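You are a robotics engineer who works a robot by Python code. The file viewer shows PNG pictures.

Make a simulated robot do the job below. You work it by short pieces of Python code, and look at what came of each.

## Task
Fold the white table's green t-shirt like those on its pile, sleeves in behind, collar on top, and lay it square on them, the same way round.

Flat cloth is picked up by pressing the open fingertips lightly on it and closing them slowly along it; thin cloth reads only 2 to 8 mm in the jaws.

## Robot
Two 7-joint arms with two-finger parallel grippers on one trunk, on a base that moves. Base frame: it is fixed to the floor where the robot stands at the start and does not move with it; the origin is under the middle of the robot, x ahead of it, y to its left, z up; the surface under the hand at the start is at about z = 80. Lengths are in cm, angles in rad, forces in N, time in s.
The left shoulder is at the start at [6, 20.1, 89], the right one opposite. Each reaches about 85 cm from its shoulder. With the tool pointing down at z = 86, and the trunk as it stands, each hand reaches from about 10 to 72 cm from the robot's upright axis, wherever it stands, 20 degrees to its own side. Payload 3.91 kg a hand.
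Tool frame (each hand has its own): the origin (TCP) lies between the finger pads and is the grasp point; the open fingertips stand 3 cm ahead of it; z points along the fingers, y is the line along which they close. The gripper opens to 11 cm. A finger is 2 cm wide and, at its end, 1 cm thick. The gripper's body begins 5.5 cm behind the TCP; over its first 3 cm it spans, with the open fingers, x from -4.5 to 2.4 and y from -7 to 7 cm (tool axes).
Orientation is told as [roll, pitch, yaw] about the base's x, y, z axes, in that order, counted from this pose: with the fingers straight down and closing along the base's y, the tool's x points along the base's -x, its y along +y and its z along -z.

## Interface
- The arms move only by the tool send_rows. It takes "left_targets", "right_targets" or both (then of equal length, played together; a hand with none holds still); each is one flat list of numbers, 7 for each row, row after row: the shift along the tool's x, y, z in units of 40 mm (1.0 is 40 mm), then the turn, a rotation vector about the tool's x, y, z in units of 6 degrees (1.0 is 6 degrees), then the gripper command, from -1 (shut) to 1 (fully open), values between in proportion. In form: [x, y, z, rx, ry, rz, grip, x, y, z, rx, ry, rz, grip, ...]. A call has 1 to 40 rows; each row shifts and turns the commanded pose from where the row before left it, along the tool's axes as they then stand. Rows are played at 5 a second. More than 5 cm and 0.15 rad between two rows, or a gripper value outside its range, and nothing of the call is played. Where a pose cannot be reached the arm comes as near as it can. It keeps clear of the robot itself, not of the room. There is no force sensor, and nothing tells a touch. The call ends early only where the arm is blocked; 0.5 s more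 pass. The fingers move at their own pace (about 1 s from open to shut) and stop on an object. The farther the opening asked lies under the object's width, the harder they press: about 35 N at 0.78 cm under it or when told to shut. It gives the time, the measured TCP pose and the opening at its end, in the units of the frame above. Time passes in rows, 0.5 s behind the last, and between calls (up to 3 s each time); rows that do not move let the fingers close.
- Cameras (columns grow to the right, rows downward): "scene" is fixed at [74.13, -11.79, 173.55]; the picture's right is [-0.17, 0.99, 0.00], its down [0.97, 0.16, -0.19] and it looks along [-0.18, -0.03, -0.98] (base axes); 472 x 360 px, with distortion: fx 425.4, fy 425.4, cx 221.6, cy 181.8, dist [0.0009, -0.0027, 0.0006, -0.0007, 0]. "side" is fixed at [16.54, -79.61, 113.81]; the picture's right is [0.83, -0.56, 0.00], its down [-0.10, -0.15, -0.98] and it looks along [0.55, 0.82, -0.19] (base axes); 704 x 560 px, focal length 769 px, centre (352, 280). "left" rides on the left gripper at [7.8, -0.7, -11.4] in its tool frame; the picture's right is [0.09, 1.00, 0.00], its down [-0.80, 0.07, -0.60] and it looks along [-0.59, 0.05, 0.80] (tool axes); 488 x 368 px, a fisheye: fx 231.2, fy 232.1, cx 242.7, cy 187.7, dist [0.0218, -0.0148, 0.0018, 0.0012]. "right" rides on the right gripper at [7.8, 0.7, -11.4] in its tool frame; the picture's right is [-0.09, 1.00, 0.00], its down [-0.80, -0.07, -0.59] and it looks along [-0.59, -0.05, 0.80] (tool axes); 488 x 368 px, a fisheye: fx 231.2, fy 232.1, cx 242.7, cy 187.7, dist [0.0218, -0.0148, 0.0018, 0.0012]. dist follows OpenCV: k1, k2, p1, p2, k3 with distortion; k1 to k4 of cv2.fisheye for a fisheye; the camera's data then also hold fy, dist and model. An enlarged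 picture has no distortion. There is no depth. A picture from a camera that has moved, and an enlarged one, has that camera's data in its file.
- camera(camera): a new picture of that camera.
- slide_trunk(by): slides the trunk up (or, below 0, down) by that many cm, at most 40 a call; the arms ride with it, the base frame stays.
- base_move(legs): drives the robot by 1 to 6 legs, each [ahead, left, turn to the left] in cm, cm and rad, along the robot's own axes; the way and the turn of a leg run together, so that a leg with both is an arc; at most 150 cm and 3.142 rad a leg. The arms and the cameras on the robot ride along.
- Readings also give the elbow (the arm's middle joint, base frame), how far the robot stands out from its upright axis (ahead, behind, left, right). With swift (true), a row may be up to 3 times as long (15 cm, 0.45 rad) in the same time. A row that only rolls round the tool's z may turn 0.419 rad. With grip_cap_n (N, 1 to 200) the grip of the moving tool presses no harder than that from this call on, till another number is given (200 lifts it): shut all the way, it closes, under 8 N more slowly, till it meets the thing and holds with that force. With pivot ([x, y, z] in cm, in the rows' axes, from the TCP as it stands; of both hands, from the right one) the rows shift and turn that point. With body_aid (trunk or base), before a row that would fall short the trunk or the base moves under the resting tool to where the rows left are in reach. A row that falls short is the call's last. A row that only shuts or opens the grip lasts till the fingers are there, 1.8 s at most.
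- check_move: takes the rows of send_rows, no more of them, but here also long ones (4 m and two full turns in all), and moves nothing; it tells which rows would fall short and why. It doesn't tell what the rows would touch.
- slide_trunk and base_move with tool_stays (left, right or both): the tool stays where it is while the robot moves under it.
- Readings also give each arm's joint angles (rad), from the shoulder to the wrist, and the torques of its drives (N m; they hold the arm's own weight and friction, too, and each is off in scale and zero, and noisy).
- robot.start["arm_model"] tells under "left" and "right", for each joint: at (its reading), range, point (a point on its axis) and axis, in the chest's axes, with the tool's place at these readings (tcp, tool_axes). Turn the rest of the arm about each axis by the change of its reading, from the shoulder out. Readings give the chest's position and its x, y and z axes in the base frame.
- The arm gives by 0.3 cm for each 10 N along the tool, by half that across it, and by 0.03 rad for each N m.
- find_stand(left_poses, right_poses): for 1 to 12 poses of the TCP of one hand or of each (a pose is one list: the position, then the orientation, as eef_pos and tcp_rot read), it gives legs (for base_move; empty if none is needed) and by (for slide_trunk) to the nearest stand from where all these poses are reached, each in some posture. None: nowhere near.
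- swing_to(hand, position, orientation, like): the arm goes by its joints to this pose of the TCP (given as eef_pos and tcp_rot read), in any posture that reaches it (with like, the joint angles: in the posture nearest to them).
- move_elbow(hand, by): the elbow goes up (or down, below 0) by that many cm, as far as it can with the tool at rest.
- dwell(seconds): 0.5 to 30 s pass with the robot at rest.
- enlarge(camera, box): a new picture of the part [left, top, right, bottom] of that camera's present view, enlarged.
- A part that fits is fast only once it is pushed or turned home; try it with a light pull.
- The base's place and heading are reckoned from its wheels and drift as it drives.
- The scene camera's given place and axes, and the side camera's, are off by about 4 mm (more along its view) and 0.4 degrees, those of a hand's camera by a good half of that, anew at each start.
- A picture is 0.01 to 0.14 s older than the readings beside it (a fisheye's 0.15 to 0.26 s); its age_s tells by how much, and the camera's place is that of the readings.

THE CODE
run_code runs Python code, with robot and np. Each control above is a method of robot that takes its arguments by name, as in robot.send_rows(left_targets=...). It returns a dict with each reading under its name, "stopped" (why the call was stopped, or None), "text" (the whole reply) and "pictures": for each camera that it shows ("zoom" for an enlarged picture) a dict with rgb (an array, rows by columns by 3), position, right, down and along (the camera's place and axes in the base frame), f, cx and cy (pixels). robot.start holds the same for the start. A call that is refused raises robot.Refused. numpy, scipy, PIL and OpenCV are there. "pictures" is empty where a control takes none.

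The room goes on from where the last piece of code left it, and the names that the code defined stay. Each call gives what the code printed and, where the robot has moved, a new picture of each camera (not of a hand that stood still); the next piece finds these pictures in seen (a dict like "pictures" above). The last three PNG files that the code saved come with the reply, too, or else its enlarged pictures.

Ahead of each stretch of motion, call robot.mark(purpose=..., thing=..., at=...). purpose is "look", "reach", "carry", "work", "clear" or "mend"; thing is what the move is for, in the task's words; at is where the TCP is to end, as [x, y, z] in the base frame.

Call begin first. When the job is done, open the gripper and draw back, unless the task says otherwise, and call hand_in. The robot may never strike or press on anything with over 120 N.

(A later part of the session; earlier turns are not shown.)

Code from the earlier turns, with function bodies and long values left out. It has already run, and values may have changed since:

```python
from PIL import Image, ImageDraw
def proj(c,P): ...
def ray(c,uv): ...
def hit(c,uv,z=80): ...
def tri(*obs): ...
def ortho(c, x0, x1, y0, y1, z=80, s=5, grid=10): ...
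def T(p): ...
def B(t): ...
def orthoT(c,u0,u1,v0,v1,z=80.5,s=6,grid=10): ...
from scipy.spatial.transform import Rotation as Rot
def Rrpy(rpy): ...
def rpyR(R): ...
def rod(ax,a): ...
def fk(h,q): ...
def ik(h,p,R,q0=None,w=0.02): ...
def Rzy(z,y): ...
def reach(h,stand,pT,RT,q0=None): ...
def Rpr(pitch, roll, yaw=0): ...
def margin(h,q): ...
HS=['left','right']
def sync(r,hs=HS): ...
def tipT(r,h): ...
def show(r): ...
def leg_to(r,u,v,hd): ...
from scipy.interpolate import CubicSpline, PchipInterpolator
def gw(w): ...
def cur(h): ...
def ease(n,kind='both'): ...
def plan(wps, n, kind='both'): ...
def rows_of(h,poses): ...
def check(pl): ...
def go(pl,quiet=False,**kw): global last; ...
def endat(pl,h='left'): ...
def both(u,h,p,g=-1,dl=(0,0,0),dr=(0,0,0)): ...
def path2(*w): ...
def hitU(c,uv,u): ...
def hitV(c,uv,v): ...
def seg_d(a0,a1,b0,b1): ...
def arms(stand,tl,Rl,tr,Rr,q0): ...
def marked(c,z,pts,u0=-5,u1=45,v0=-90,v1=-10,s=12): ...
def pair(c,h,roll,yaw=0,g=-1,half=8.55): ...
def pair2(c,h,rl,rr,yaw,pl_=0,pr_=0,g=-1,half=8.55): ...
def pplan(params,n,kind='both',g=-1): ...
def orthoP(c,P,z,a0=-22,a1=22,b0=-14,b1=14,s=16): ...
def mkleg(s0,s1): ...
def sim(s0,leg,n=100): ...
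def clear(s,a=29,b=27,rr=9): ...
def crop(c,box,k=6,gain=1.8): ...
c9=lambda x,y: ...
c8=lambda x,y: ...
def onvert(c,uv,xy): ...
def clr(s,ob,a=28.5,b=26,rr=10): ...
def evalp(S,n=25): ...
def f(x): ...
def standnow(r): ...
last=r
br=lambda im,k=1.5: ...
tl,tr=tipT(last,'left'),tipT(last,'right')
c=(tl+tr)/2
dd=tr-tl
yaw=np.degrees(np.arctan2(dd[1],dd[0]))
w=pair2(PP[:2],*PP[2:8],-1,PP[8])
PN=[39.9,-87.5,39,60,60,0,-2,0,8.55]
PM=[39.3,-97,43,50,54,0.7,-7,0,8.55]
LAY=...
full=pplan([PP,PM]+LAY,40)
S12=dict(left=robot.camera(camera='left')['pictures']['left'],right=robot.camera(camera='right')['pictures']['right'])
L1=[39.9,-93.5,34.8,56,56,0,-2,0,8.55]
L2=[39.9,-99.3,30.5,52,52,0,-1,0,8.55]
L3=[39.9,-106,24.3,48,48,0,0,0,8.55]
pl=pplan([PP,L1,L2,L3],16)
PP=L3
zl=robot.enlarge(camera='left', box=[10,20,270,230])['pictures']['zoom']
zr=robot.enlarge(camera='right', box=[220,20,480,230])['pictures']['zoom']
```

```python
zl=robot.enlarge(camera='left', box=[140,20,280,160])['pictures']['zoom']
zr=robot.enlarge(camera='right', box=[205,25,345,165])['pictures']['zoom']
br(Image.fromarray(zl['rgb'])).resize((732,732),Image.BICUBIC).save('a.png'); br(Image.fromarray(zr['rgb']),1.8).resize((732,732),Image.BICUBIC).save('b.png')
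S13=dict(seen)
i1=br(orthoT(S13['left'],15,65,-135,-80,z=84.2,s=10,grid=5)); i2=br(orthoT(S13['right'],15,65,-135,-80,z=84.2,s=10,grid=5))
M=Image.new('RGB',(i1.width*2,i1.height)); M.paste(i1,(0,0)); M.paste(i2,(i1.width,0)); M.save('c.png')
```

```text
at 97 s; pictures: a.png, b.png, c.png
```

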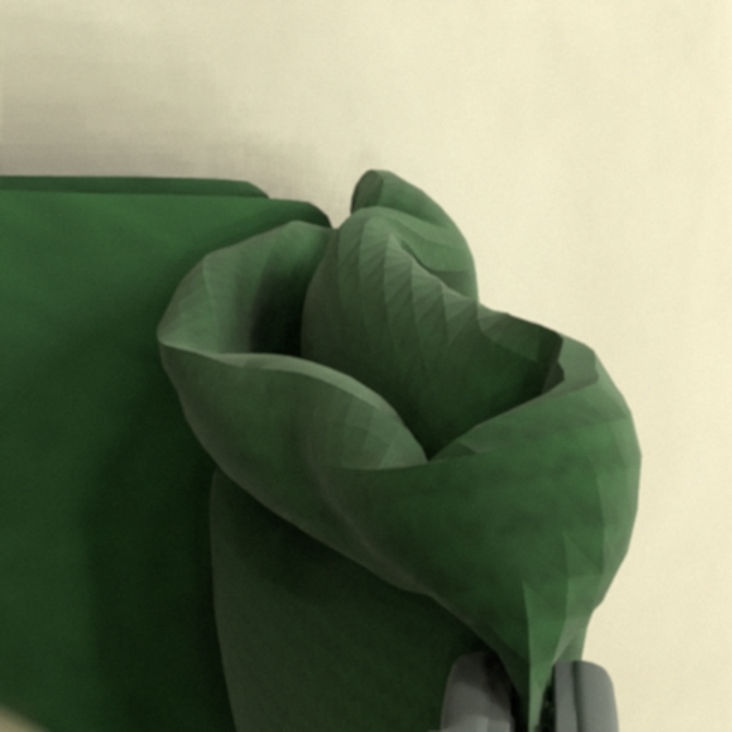

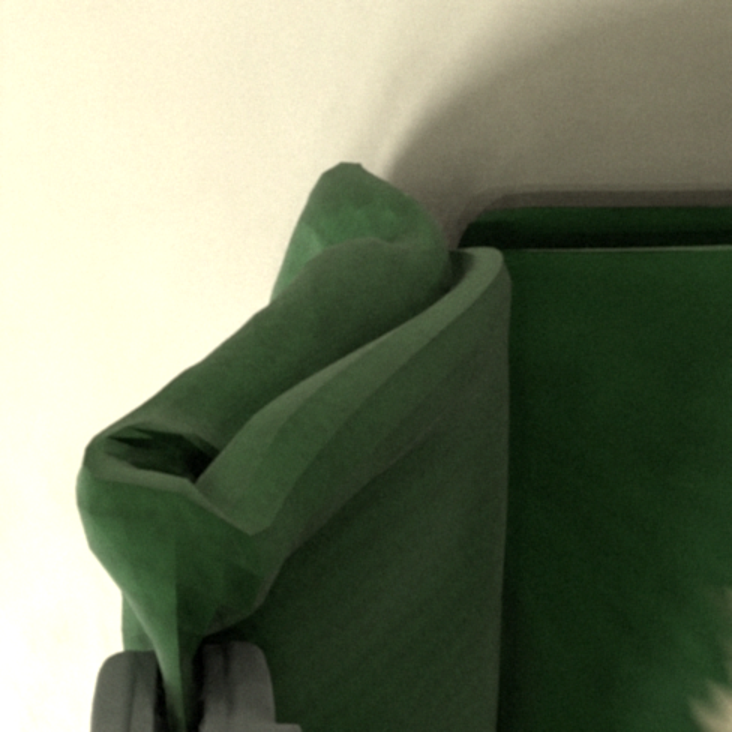

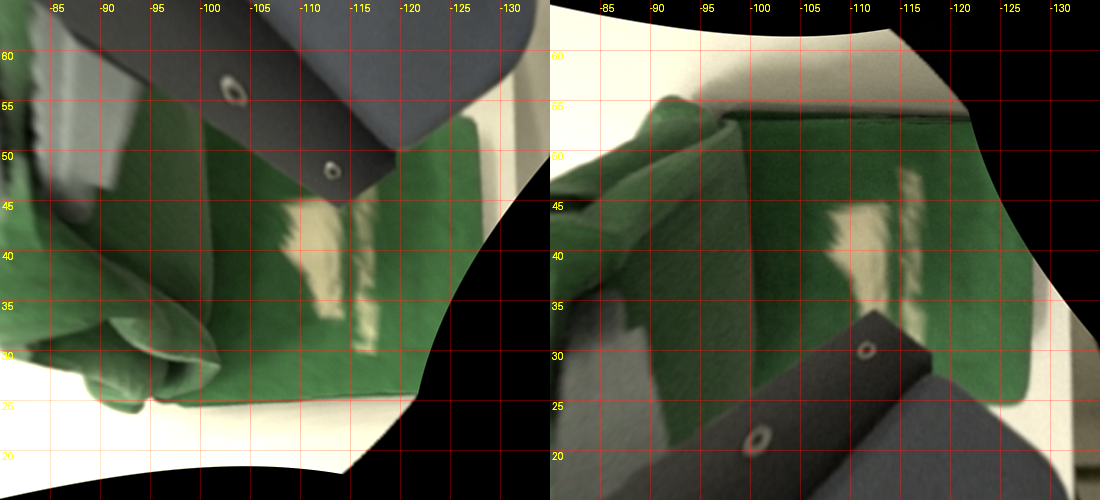

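```python
L4=[39.9,-116.5,15,45,45,0,0,0,8.55];L5=[39.9,-125.4,7.0,44,44,0,0,0,8.55]
pl=pplan([PP,L4,L5],18); print(check(pl))
robot.mark(purpose='carry',thing='green t-shirt',at=endat(pl))
r=go(pl); PP=L5
zl=robot.enlarge(camera='left', box=[170,40,370,210])['pictures']['zoom']
zr=robot.enlarge(camera='right', box=[110,40,310,210])['pictures']['zoom']
br(Image.fromarray(zl['rgb'])).resize((732,732),Image.BICUBIC).save('a.png'); br(Image.fromarray(zr['rgb']),1.8).resize((732,732),Image.BICUBIC).save('b.png')
```

```text
every row is in reach
t 101.8 stopped None chest [  28.75 -169.18  113.06] robot [53.85, -143.42, 1.431] [45.0, 29.0, 29.0, 31.0]
  left tip [  31.39 -125.37   87.25] cmd [  31.35 -125.4    87.  ] rot err [ 0.69 -0.23  0.06] w 0.6
     q [-1.59, 1.567, -0.913, 2.079, -0.38, -0.288, 0.082] tau [-2.19, -10.19, -2.54, 0.61, -0.32, -0.17, 0.06] elbow [  40.05 -163.65  124.8 ]
  right tip [  48.35 -125.39   87.09] cmd [  48.45 -125.4    87.  ] rot err [ 0.4  -0.12 -0.15] w 0.65
     q [-0.347, 0.956, -0.527, 2.435, -0.014, -0.946, -1.473] tau [-3.6, -8.55, -0.17, 1.31, 0.11, -0.05, -0.06] elbow [  45.64 -136.8   134.6 ]
at 102 s; pictures: scene, right, left, side, a.png, b.png
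```

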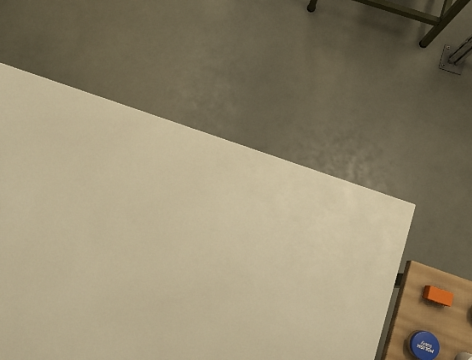

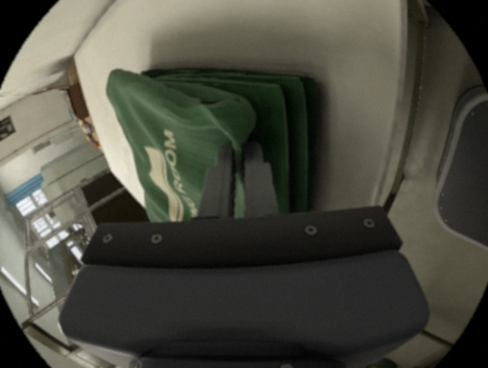

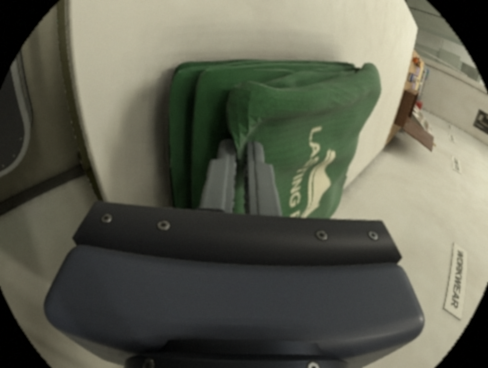

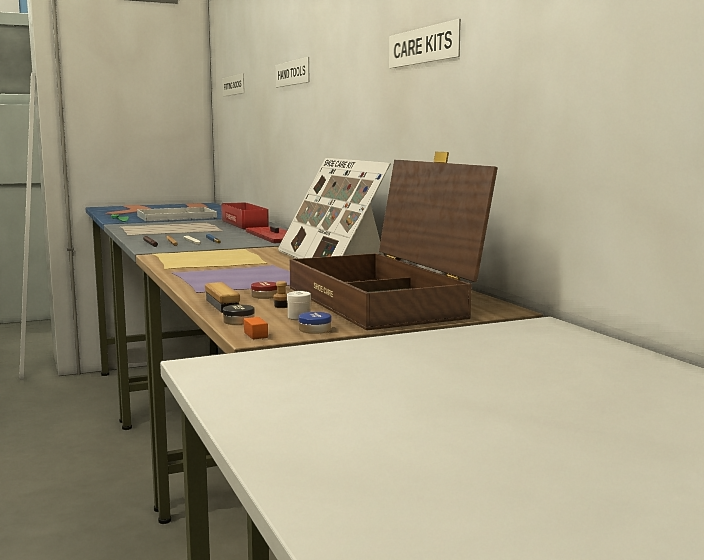

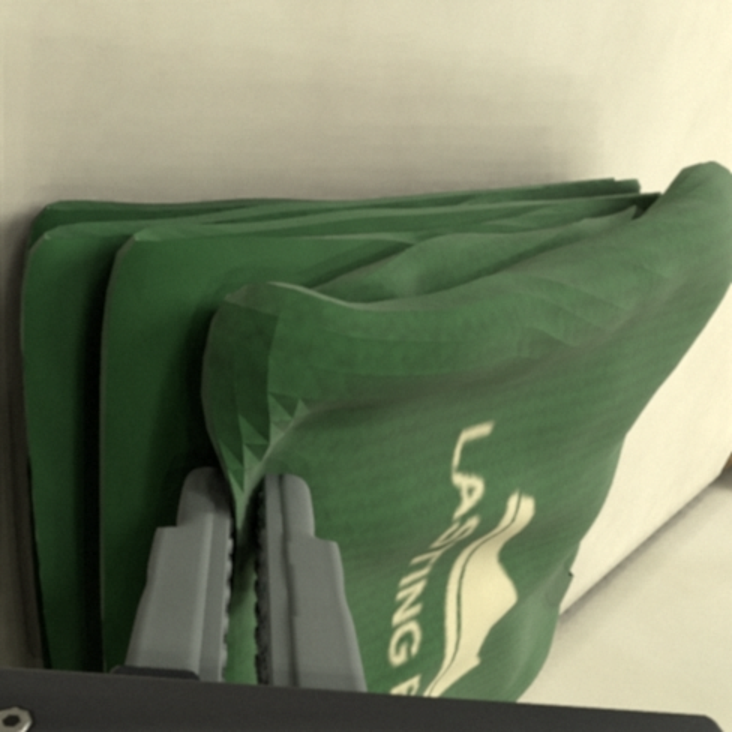

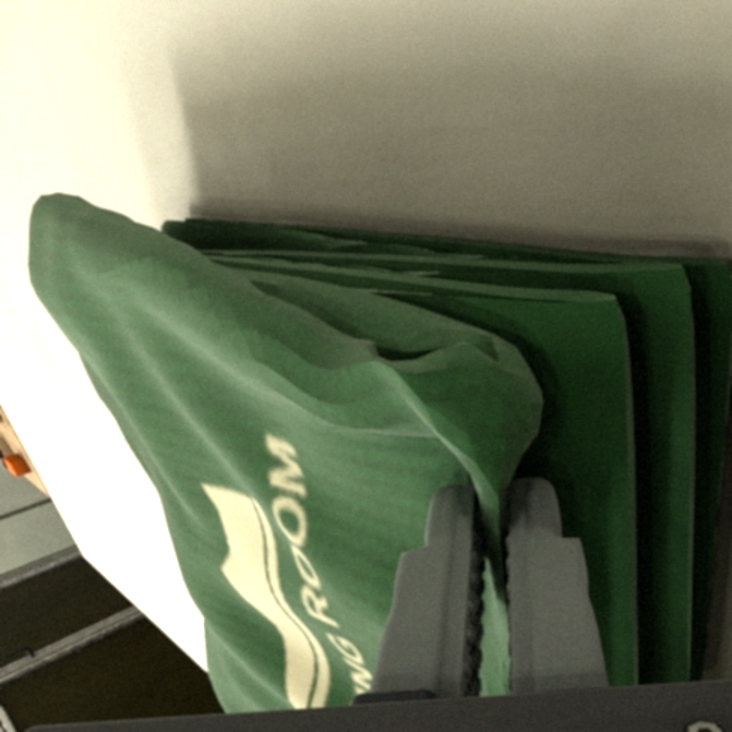

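```python
S14=dict(seen)
i1=br(orthoT(S14['left'],15,65,-140,-80,z=84,s=10,grid=5)); i2=br(orthoT(S14['right'],15,65,-140,-80,z=84,s=10,grid=5))
M=Image.new('RGB',(i1.width*2,i1.height)); M.paste(i1,(0,0)); M.paste(i2,(i1.width,0)); M.save('a.png')
i1=br(orthoT(S14['left'],15,65,-140,-80,z=85.8,s=10,grid=5)); i2=br(orthoT(S14['right'],15,65,-140,-80,z=85.8,s=10,grid=5))
M=Image.new('RGB',(i1.width*2,i1.height)); M.paste(i1,(0,0)); M.paste(i2,(i1.width,0)); M.save('b.png')
def links(r):
    P={}
    for h in HS:
        p,_,pts=fk(h,np.array(r[h+'_joint angles'])); A=np.array(r['chest axes']).T
        P[h]=[T(A@x+r['chest position']) for x in (pts[1],pts[3],pts[5],p)]
    return P
P=links(last); print(P)
print(np.array([[seg_d(P['left'][i],P['left'][i+1],P['right'][j],P['right'][j+1]) for j in range(3)] for i in range(3)]))
print(T(S14['left']['position']),T(S14['right']['position']))
```

```text
{'left': [array([   8.37, -163.96,  113.09]), array([  40.08, -163.6 ,  124.79]), array([  31.31, -142.01,  104.04]), array([  31.36, -127.56,   89.5 ])], 'right': [array([  48.64, -162.69,  113.08]), array([  45.69, -136.8 ,  134.61]), array([  48.22, -141.99,  103.96]), array([  48.3 , -127.63,   89.33])]}
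[[12.45 25.69 31.1 ]
 [10.32 15.63 16.25]
 [25.99 16.86 16.91]]
[  23.62 -136.04   96.89] [  56.05 -135.92   96.93]
at 102 s; pictures: a.png, b.png
```

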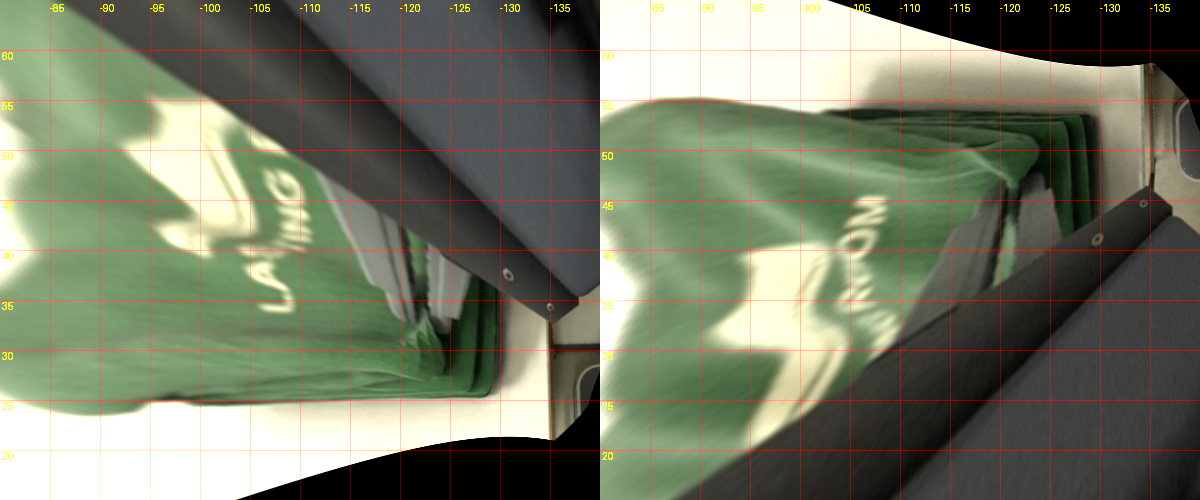

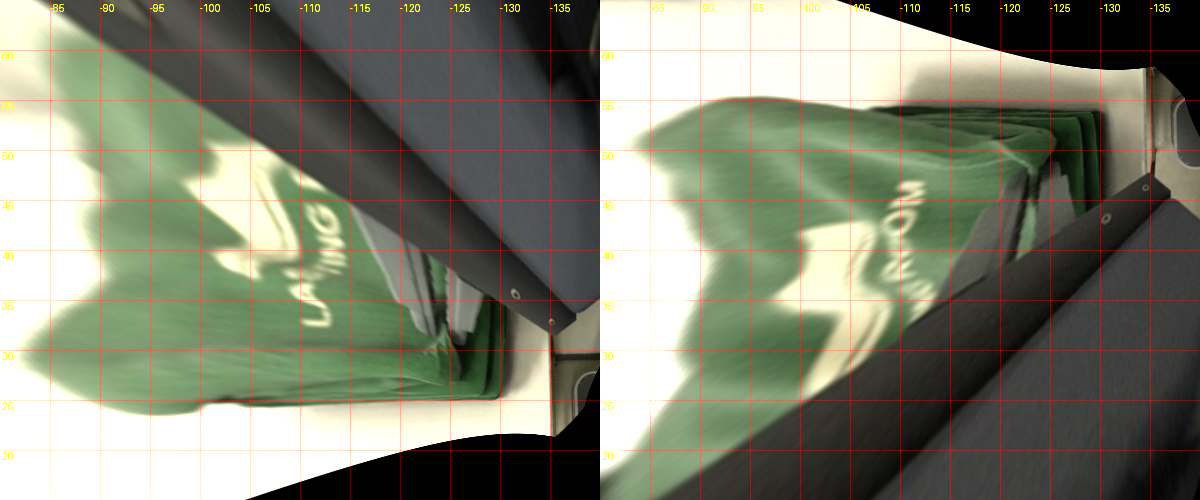

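```python
DL=[([-0.672,0.545,-0.049,0.801,-0.281,1.997,0.541],[-4.45,-8.96,0.68,-5.76,-0.02,-0.07,0.05]),
([0.209,0.667,0.052,1.501,-0.471,0.962,-1.482],[-5.62,-13.21,2.18,-4.84,-0.08,-0.11,0.02]),
([0.243,0.763,0.03,1.517,-0.499,0.841,-1.473],[-5.72,-13.72,1.76,-4.05,-0.2,-0.18,0.08]),
([0.225,0.483,0.087,1.592,-0.454,0.916,-1.504],[-4.79,-11.62,1.92,-5.8,-0.31,-0.21,0.06]),
([0.063,-0.08,0.264,1.075,-0.375,1.573,-1.595],[-1.16,-4.25,0.97,-5.75,-0.4,-0.95,-0.03]),
([0.148,0.653,0.122,1.065,-0.433,0.813,-1.567],[-5.38,-15.47,1.66,-7.1,-0.32,-0.88,0.03]),
([0.073,0.433,-0.271,2.004,-0.592,-0.108,-1.379],[-3.91,-9.44,0.75,-4.84,0.06,-0.88,0.0]),
([0.117,0.579,-0.482,2.34,-0.539,-0.67,-1.55],[-3.38,-9.19,-0.82,-1.61,0.06,-1.03,-0.06]),
([0.012,0.23,-0.38,2.231,-0.63,-0.176,-1.4],[-2.68,-6.57,0.33,-4.64,0.03,-1.03,-0.03]),
([0.176,0.56,-0.525,2.457,-0.595,-0.787,-1.599],[-3.39,-8.73,-0.65,-0.69,0.15,-0.86,0.03]),
([-0.443,-0.197,-0.836,2.461,-0.934,0.187,-1.255],[-0.98,1.59,2.05,-3.93,-0.14,-0.83,0.02]),
([-0.593,0.997,-0.066,1.319,-0.283,1.031,-0.01],[-5.62,-14.54,1.09,-5.02,-0.09,-0.15,0.01]),
([-0.569,1.115,-0.093,1.351,-0.29,0.873,0.0],[-6.19,-15.22,1.03,-4.43,-0.03,0.07,-0.07]),
([-0.974,0.843,-0.244,0.972,-0.55,1.62,0.044],[-4.45,-12.81,-0.58,-6.36,-0.8,0.01,-0.02]),
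([-0.799,0.812,-0.131,0.916,-0.684,1.454,-0.792],[-5.33,-12.86,0.36,-6.6,-0.88,-0.21,-0.08]),
([-0.538,1.218,-0.155,0.476,-0.82,0.733,-0.813],[-7.9,-18.64,-0.93,-7.48,-0.8,-0.9,0.03]),
([-0.902,0.948,-0.515,1.532,-1.04,0.332,-0.115],[-5.37,-13.55,-1.81,-5.92,-0.33,-0.19,0.06])]
def feats(h,q):
    def pts(q):
        p,_,P=fk(h,q); return np.array([P[3][2],P[5][2],p[2]])/100
    q=np.array(q,float); return np.array([(pts(q+1e-4*e)-pts(q-1e-4*e))/2e-4 for e in np.eye(7)])
F=np.array([feats('left',q) for q,_ in DL]); Tq=np.array([t for _,t in DL])
A=np.concatenate([F.reshape(-1,3),np.tile(np.eye(7),(len(DL),1))],1); x=np.linalg.lstsq(A,Tq.ravel(),rcond=None)[0]
print(x,'rms',(A@x-Tq.ravel()).reshape(-1,7).std(0))
print('left residual',np.array(last['left_joint torques'])-feats('left',last['left_joint angles'])@x[:3]-x[3:])
print('right residual',np.array(last['right_joint torques'])-feats('right',last['right_joint angles'])@x[:3])
print('right before',np.array([-4.48,-10.59,-0.56,-3.96,0.04,-0.68,-0.06])-feats('right',[-0.536,0.625,-0.661,1.836,-0.082,-0.063,-1.47])@x[:3])
```

```text
[25.57 13.44  7.31 -0.31  1.28 -0.7  -0.01 -0.1  -0.01  0.01] rms [0.44 0.29 0.39 0.26 0.15 0.09 0.05]
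left residual [-0.08  1.48  3.37  1.1  -0.52 -0.24  0.05]
right residual [ 0.5   2.19  0.24  1.27  0.02  1.   -0.06]
right before [ 0.15  0.24 -0.42  1.71  0.03  0.43 -0.06]
at 102 s; pictures: none, as the robot has not moved
```

```python
def Jtip(h,q):
    def f(q):
        p,R,_=fk(h,q); return (p+3*R[:,2])/100
    q=np.array(q,float); return np.array([(f(q+1e-4*e)-f(q-1e-4*e))/2e-4 for e in np.eye(7)])
for h,res in [('left',np.array([-0.08,1.48,3.37,1.1,-0.52,-0.24,0.05])),('right',np.array([0.5,2.19,0.24,1.27,0.02,1.,-0.06])-np.array([0.15,0.24,-0.42,1.71,0.03,0.43,-0.06]))]:
    J=Jtip(h,last[h+'_joint angles']); w=1/np.array([.5,.4,.45,.35,.2,.15,.1])
    f,*_=np.linalg.lstsq(-J*w[:,None],res*w,rcond=None); print(h,'force on tips (ahead,left,up)',f,'left over',res+J@f)
zl=robot.enlarge(camera='left', box=[185,110,275,200])['pictures']['zoom']
zr=robot.enlarge(camera='right', box=[205,110,295,200])['pictures']['zoom']
br(Image.fromarray(zl['rgb']),2).save('a.png'); br(Image.fromarray(zr['rgb']),3).save('b.png')
```

```text
left force on tips (ahead,left,up) [4.65 0.06 5.67] left over [-0.15  0.19 -0.18  0.1  -0.04 -0.06  0.05]
right force on tips (ahead,left,up) [-2.64 -0.52  6.78] left over [-0.08  0.32  0.26  0.07  0.16 -0.09  0.  ]
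at 102 s; pictures: a.png, b.png
```

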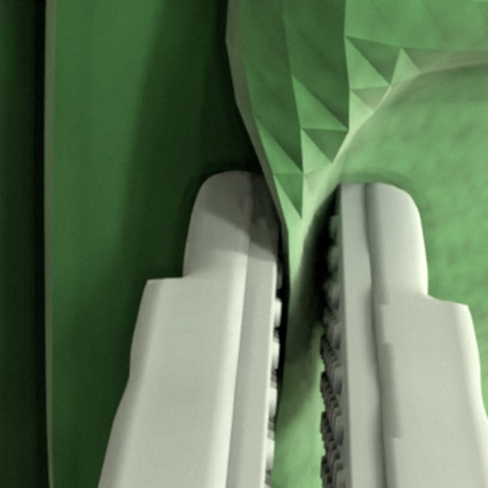

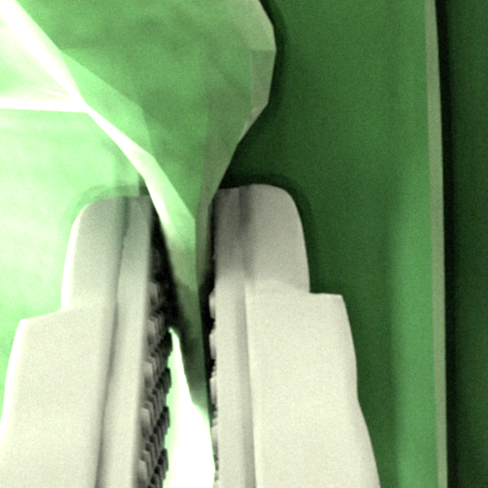

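```python
def pplan_g(params,gs,n,kind='both'):
    P=np.c_[np.array(params,float),gs]
    seg=np.maximum(np.linalg.norm(np.diff(P[:,:3],axis=0),axis=1),0.3*np.abs(np.diff(P[:,3:8],axis=0)).max(1))+1e-3
    k=np.r_[0,np.cumsum(seg)]/seg.sum(); X=PchipInterpolator(k,P)(np.clip(ease(n,kind),0,1))
    return path2(*[pair2(x[:2],x[2],x[3],x[4],x[5],x[6],x[7],float(np.clip(x[9],-1,1)),x[8]) for x in X])
Ra=[39.9,-125.5,7.5,44,44,0,0,0,8.55]; Rb=[39.9,-124.8,8.2,44,44,0,0,0,8.55]
Rc=[39.9,-129,10.4,35,35,0,0,0,8.55]; Rd=[39.9,-127,18,28,28,0,0,0,8.8]; Re=[39.7,-112,34,20,20,0,0,0,9.5]
pa=pplan_g([PP,Ra],[-1,-1],1); pb=pplan_g([Ra,Rb],[-1,gw(2.8)],3,'lin'); pb={h:P+[P[-1]] for h,P in pb.items()}
pc=pplan_g([Rb,Rc],[gw(2.8),gw(3.6)],6); pd=pplan_g([Rc,Rd,Re],[gw(3.6),gw(7),1],14)
pl={h:pa[h]+pb[h]+pc[h]+pd[h] for h in HS}
txt=check(pl); print(txt)
if txt.startswith('every row'):
    robot.mark(purpose='clear',thing='green t-shirt',at=endat(pl))
    r=go(pl); PP=Re
    P=links(last); print(min(seg_d(P['left'][i],P['left'][i+1],P['right'][j],P['right'][j+1]) for j in range(3) for i in range(3)))
```

```text
every row is in reach
t 107.3 stopped None chest [  28.7  -169.11  113.01] robot [53.85, -143.42, 1.429] [63.0, 29.0, 30.0, 32.0]
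  left tip [  30.2  -112.12  114.03] cmd [  30.2 -112.   114. ] rot err [-0.18  0.   -0.17] w 10.78
     q [-0.714, 0.754, -0.197, 1.182, -0.367, 1.117, -0.944] tau [-6.09, -12.79, 0.29, -6.27, -0.39, -0.51, 0.09] elbow [  13.6  -146.34  141.4 ]
  right tip [  48.99 -112.07  114.03] cmd [  49.2 -112.   114. ] rot err [ 0.11 -0.11  0.02] w 10.82
     q [-0.827, 0.576, -1.038, 1.471, 0.195, 0.958, -1.717] tau [-3.32, -8.14, -0.77, -4.82, 0.07, -0.21, -0.05] elbow [  45.16 -150.38  144.3 ]
18.67090097787026
at 107 s; pictures: scene, right, left, side
```

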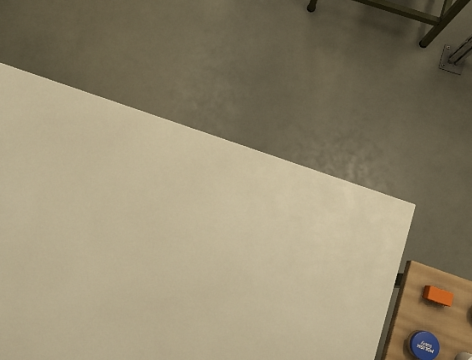

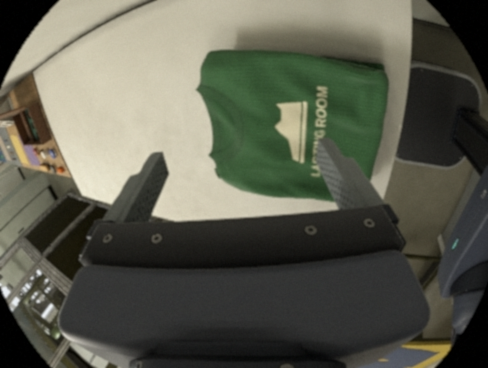

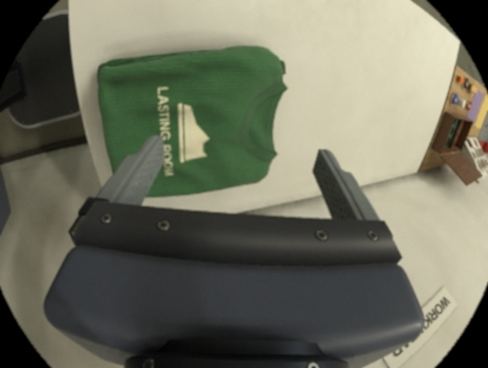

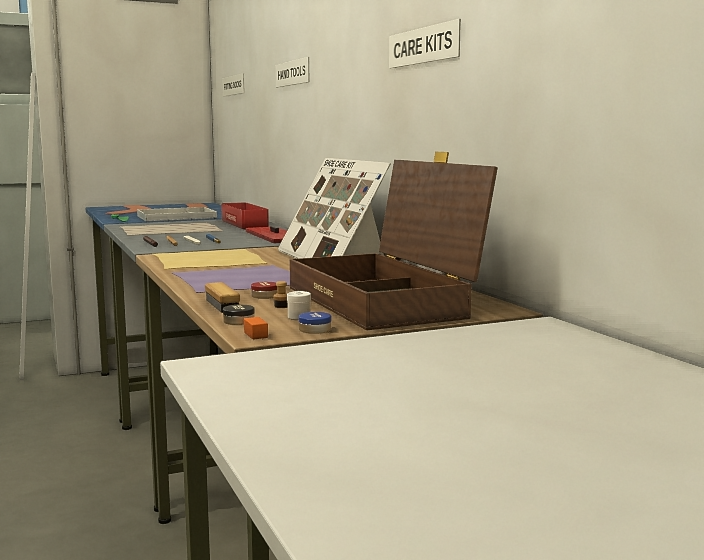

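```python
S15=dict(seen)
zl=robot.enlarge(camera='left', box=[85,25,305,215])['pictures']['zoom']
zr=robot.enlarge(camera='right', box=[185,25,405,215])['pictures']['zoom']
br(Image.fromarray(zl['rgb']),1.4).resize((854,854),Image.BICUBIC).save('a.png'); br(Image.fromarray(zr['rgb']),1.6).resize((854,854),Image.BICUBIC).save('b.png')
ref=[(24.7,-96),(31.3,-92.2),(39,-93.5),(46.2,-92),(53.2,-95.5),(53.1,-128),(26.2,-128),(24.7,-96)]
def ov(c,z):
    im=br(orthoT(c,15,65,-138,-83,z=z,s=12,grid=5)); d=ImageDraw.Draw(im)
    d.line([((-83-v)*12,(65-u)*12) for u,v in ref],fill=(0,255,255)); return im
i1,i2=ov(zl,87.3),ov(zr,87.3)
M=Image.new('RGB',(i1.width*2,i1.height)); M.paste(i1,(0,0)); M.paste(i2,(i1.width,0)); M.save('c.png')
print(T(zl['position']),T(zr['position']))
```

```text
[  22.4  -117.66  127.25] [  56.72 -117.58  127.39]
at 107 s; pictures: a.png, b.png, c.png
```

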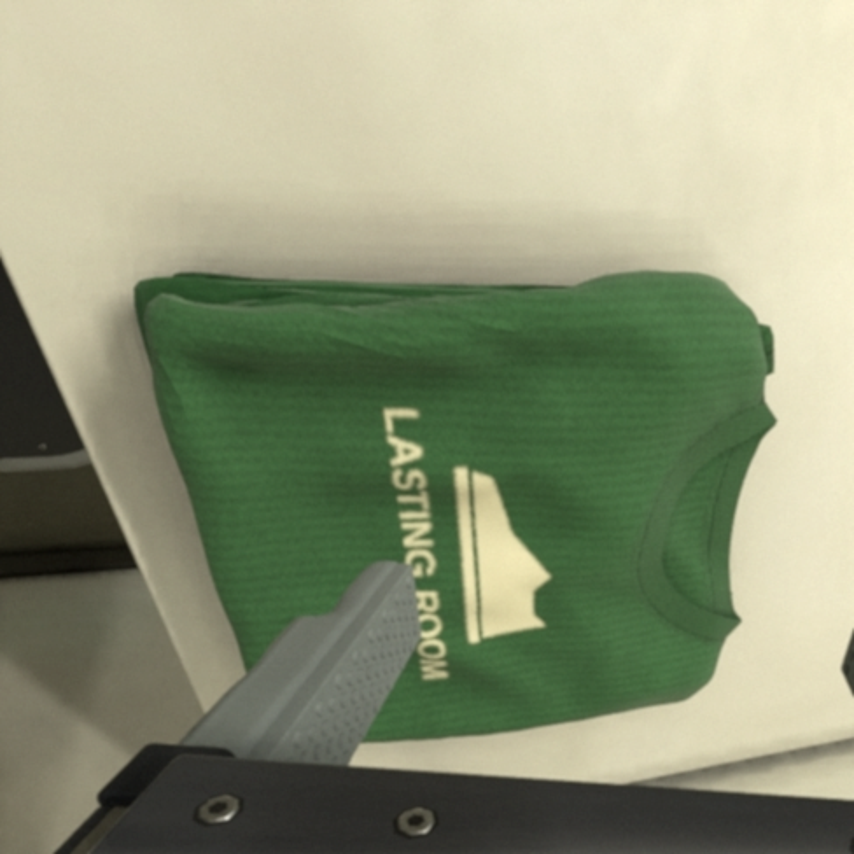

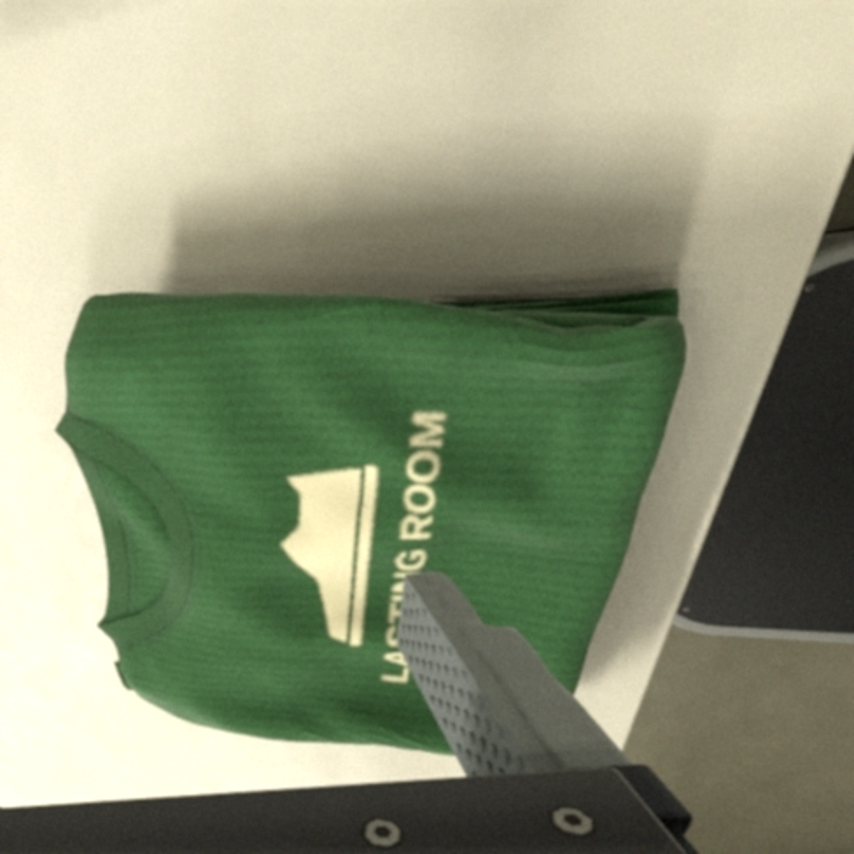

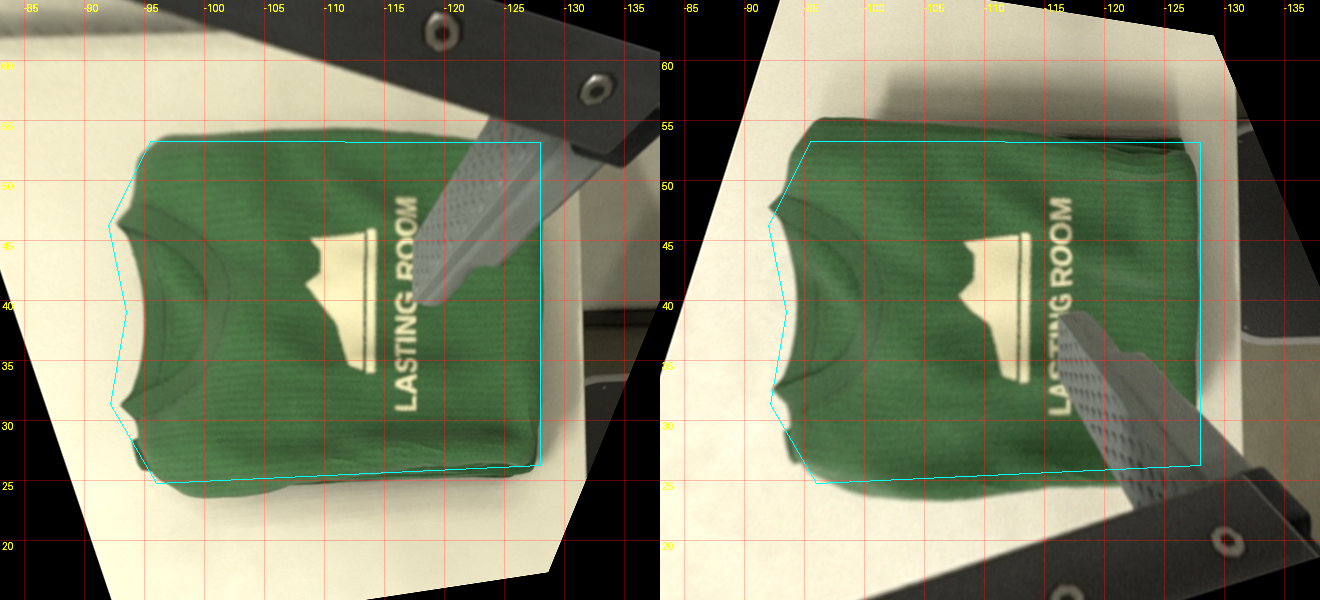

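```python
k=488/854
for n,a_,b_ in [('collar near',(776,421),(98,626)),('collar far',(742,621),(55,431)),('logo tip',(552,577),(280,545)),('L',(386,408),(384,682)),('M',(447,679),(444,412)),('front neck',(640,560),(192,545)),('tab',(772,372),(115,664)),('tab2',(770,326),(124,687))]:
    p,e=tri((zl,np.array(a_)*k),(zr,np.array(b_)*k)); print(n,T(p),e)
a=robot.enlarge(camera='left', box=[245,38,305,98])['pictures']['zoom']
b=robot.enlarge(camera='right', box=[195,145,255,205])['pictures']['zoom']
c=robot.enlarge(camera='right', box=[185,40,255,110])['pictures']['zoom']
M=Image.new('RGB',(488*3,488))
for i,x in enumerate([a,b,c]): M.paste(br(Image.fromarray(x['rgb']),1.6),(488*i,0))
M.save('a.png')
```

```text
collar near [ 31.65 -91.76  85.78] [array([2. , 0.3]), array([ 1.6, -0.3])]
collar far [ 47.4  -91.4   85.92] [array([1.4, 0.3]), array([ 1.7, -0.2])]
logo tip [  40.86 -108.39   88.57] [array([1.7, 0.1]), array([ 1.7, -0.1])]
L [  30.73 -116.58   88.02] [array([10.3,  0.7]), array([7.5, 1.1])]
M [  48.54 -116.58   87.7 ] [array([-4.7,  0.7]), array([-6.4,  0.4])]
front neck [  40.32 -101.97   88.02] [array([1.6, 0.2]), array([ 1.6, -0.2])]
tab [ 28.49 -93.26  86.6 ] [array([2.3, 0.3]), array([ 1.7, -0.3])]
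tab2 [ 25.97 -93.72  86.34] [array([3.4, 0.5]), array([ 2.4, -0.4])]
at 107 s; pictures: a.png
```

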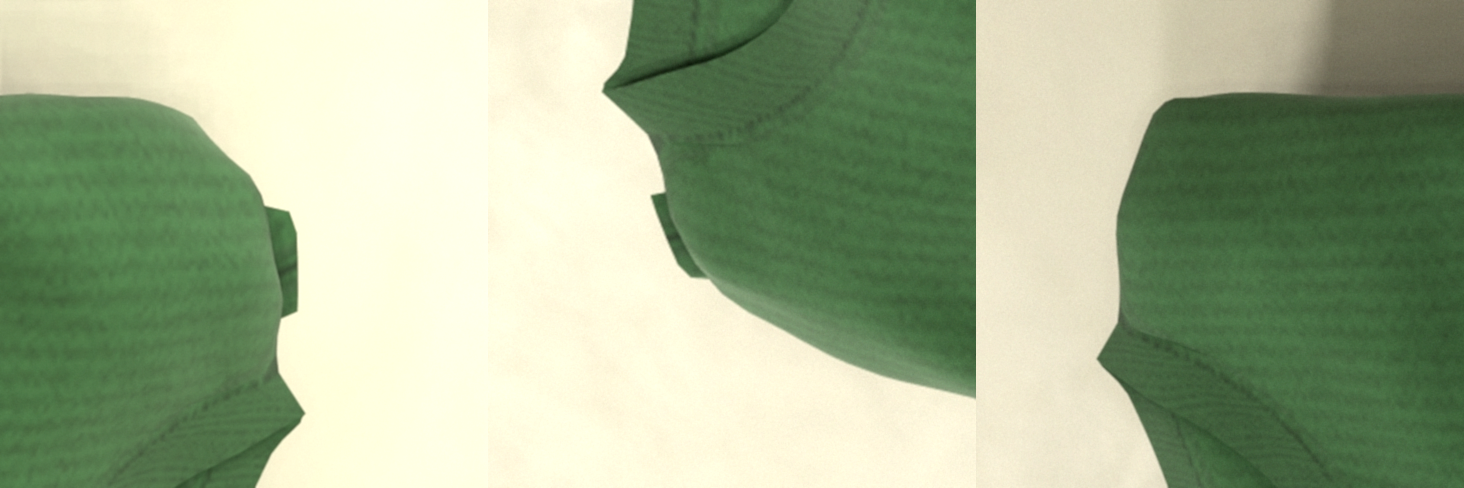

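Request:
hand_in()

```text
Handed in.
```

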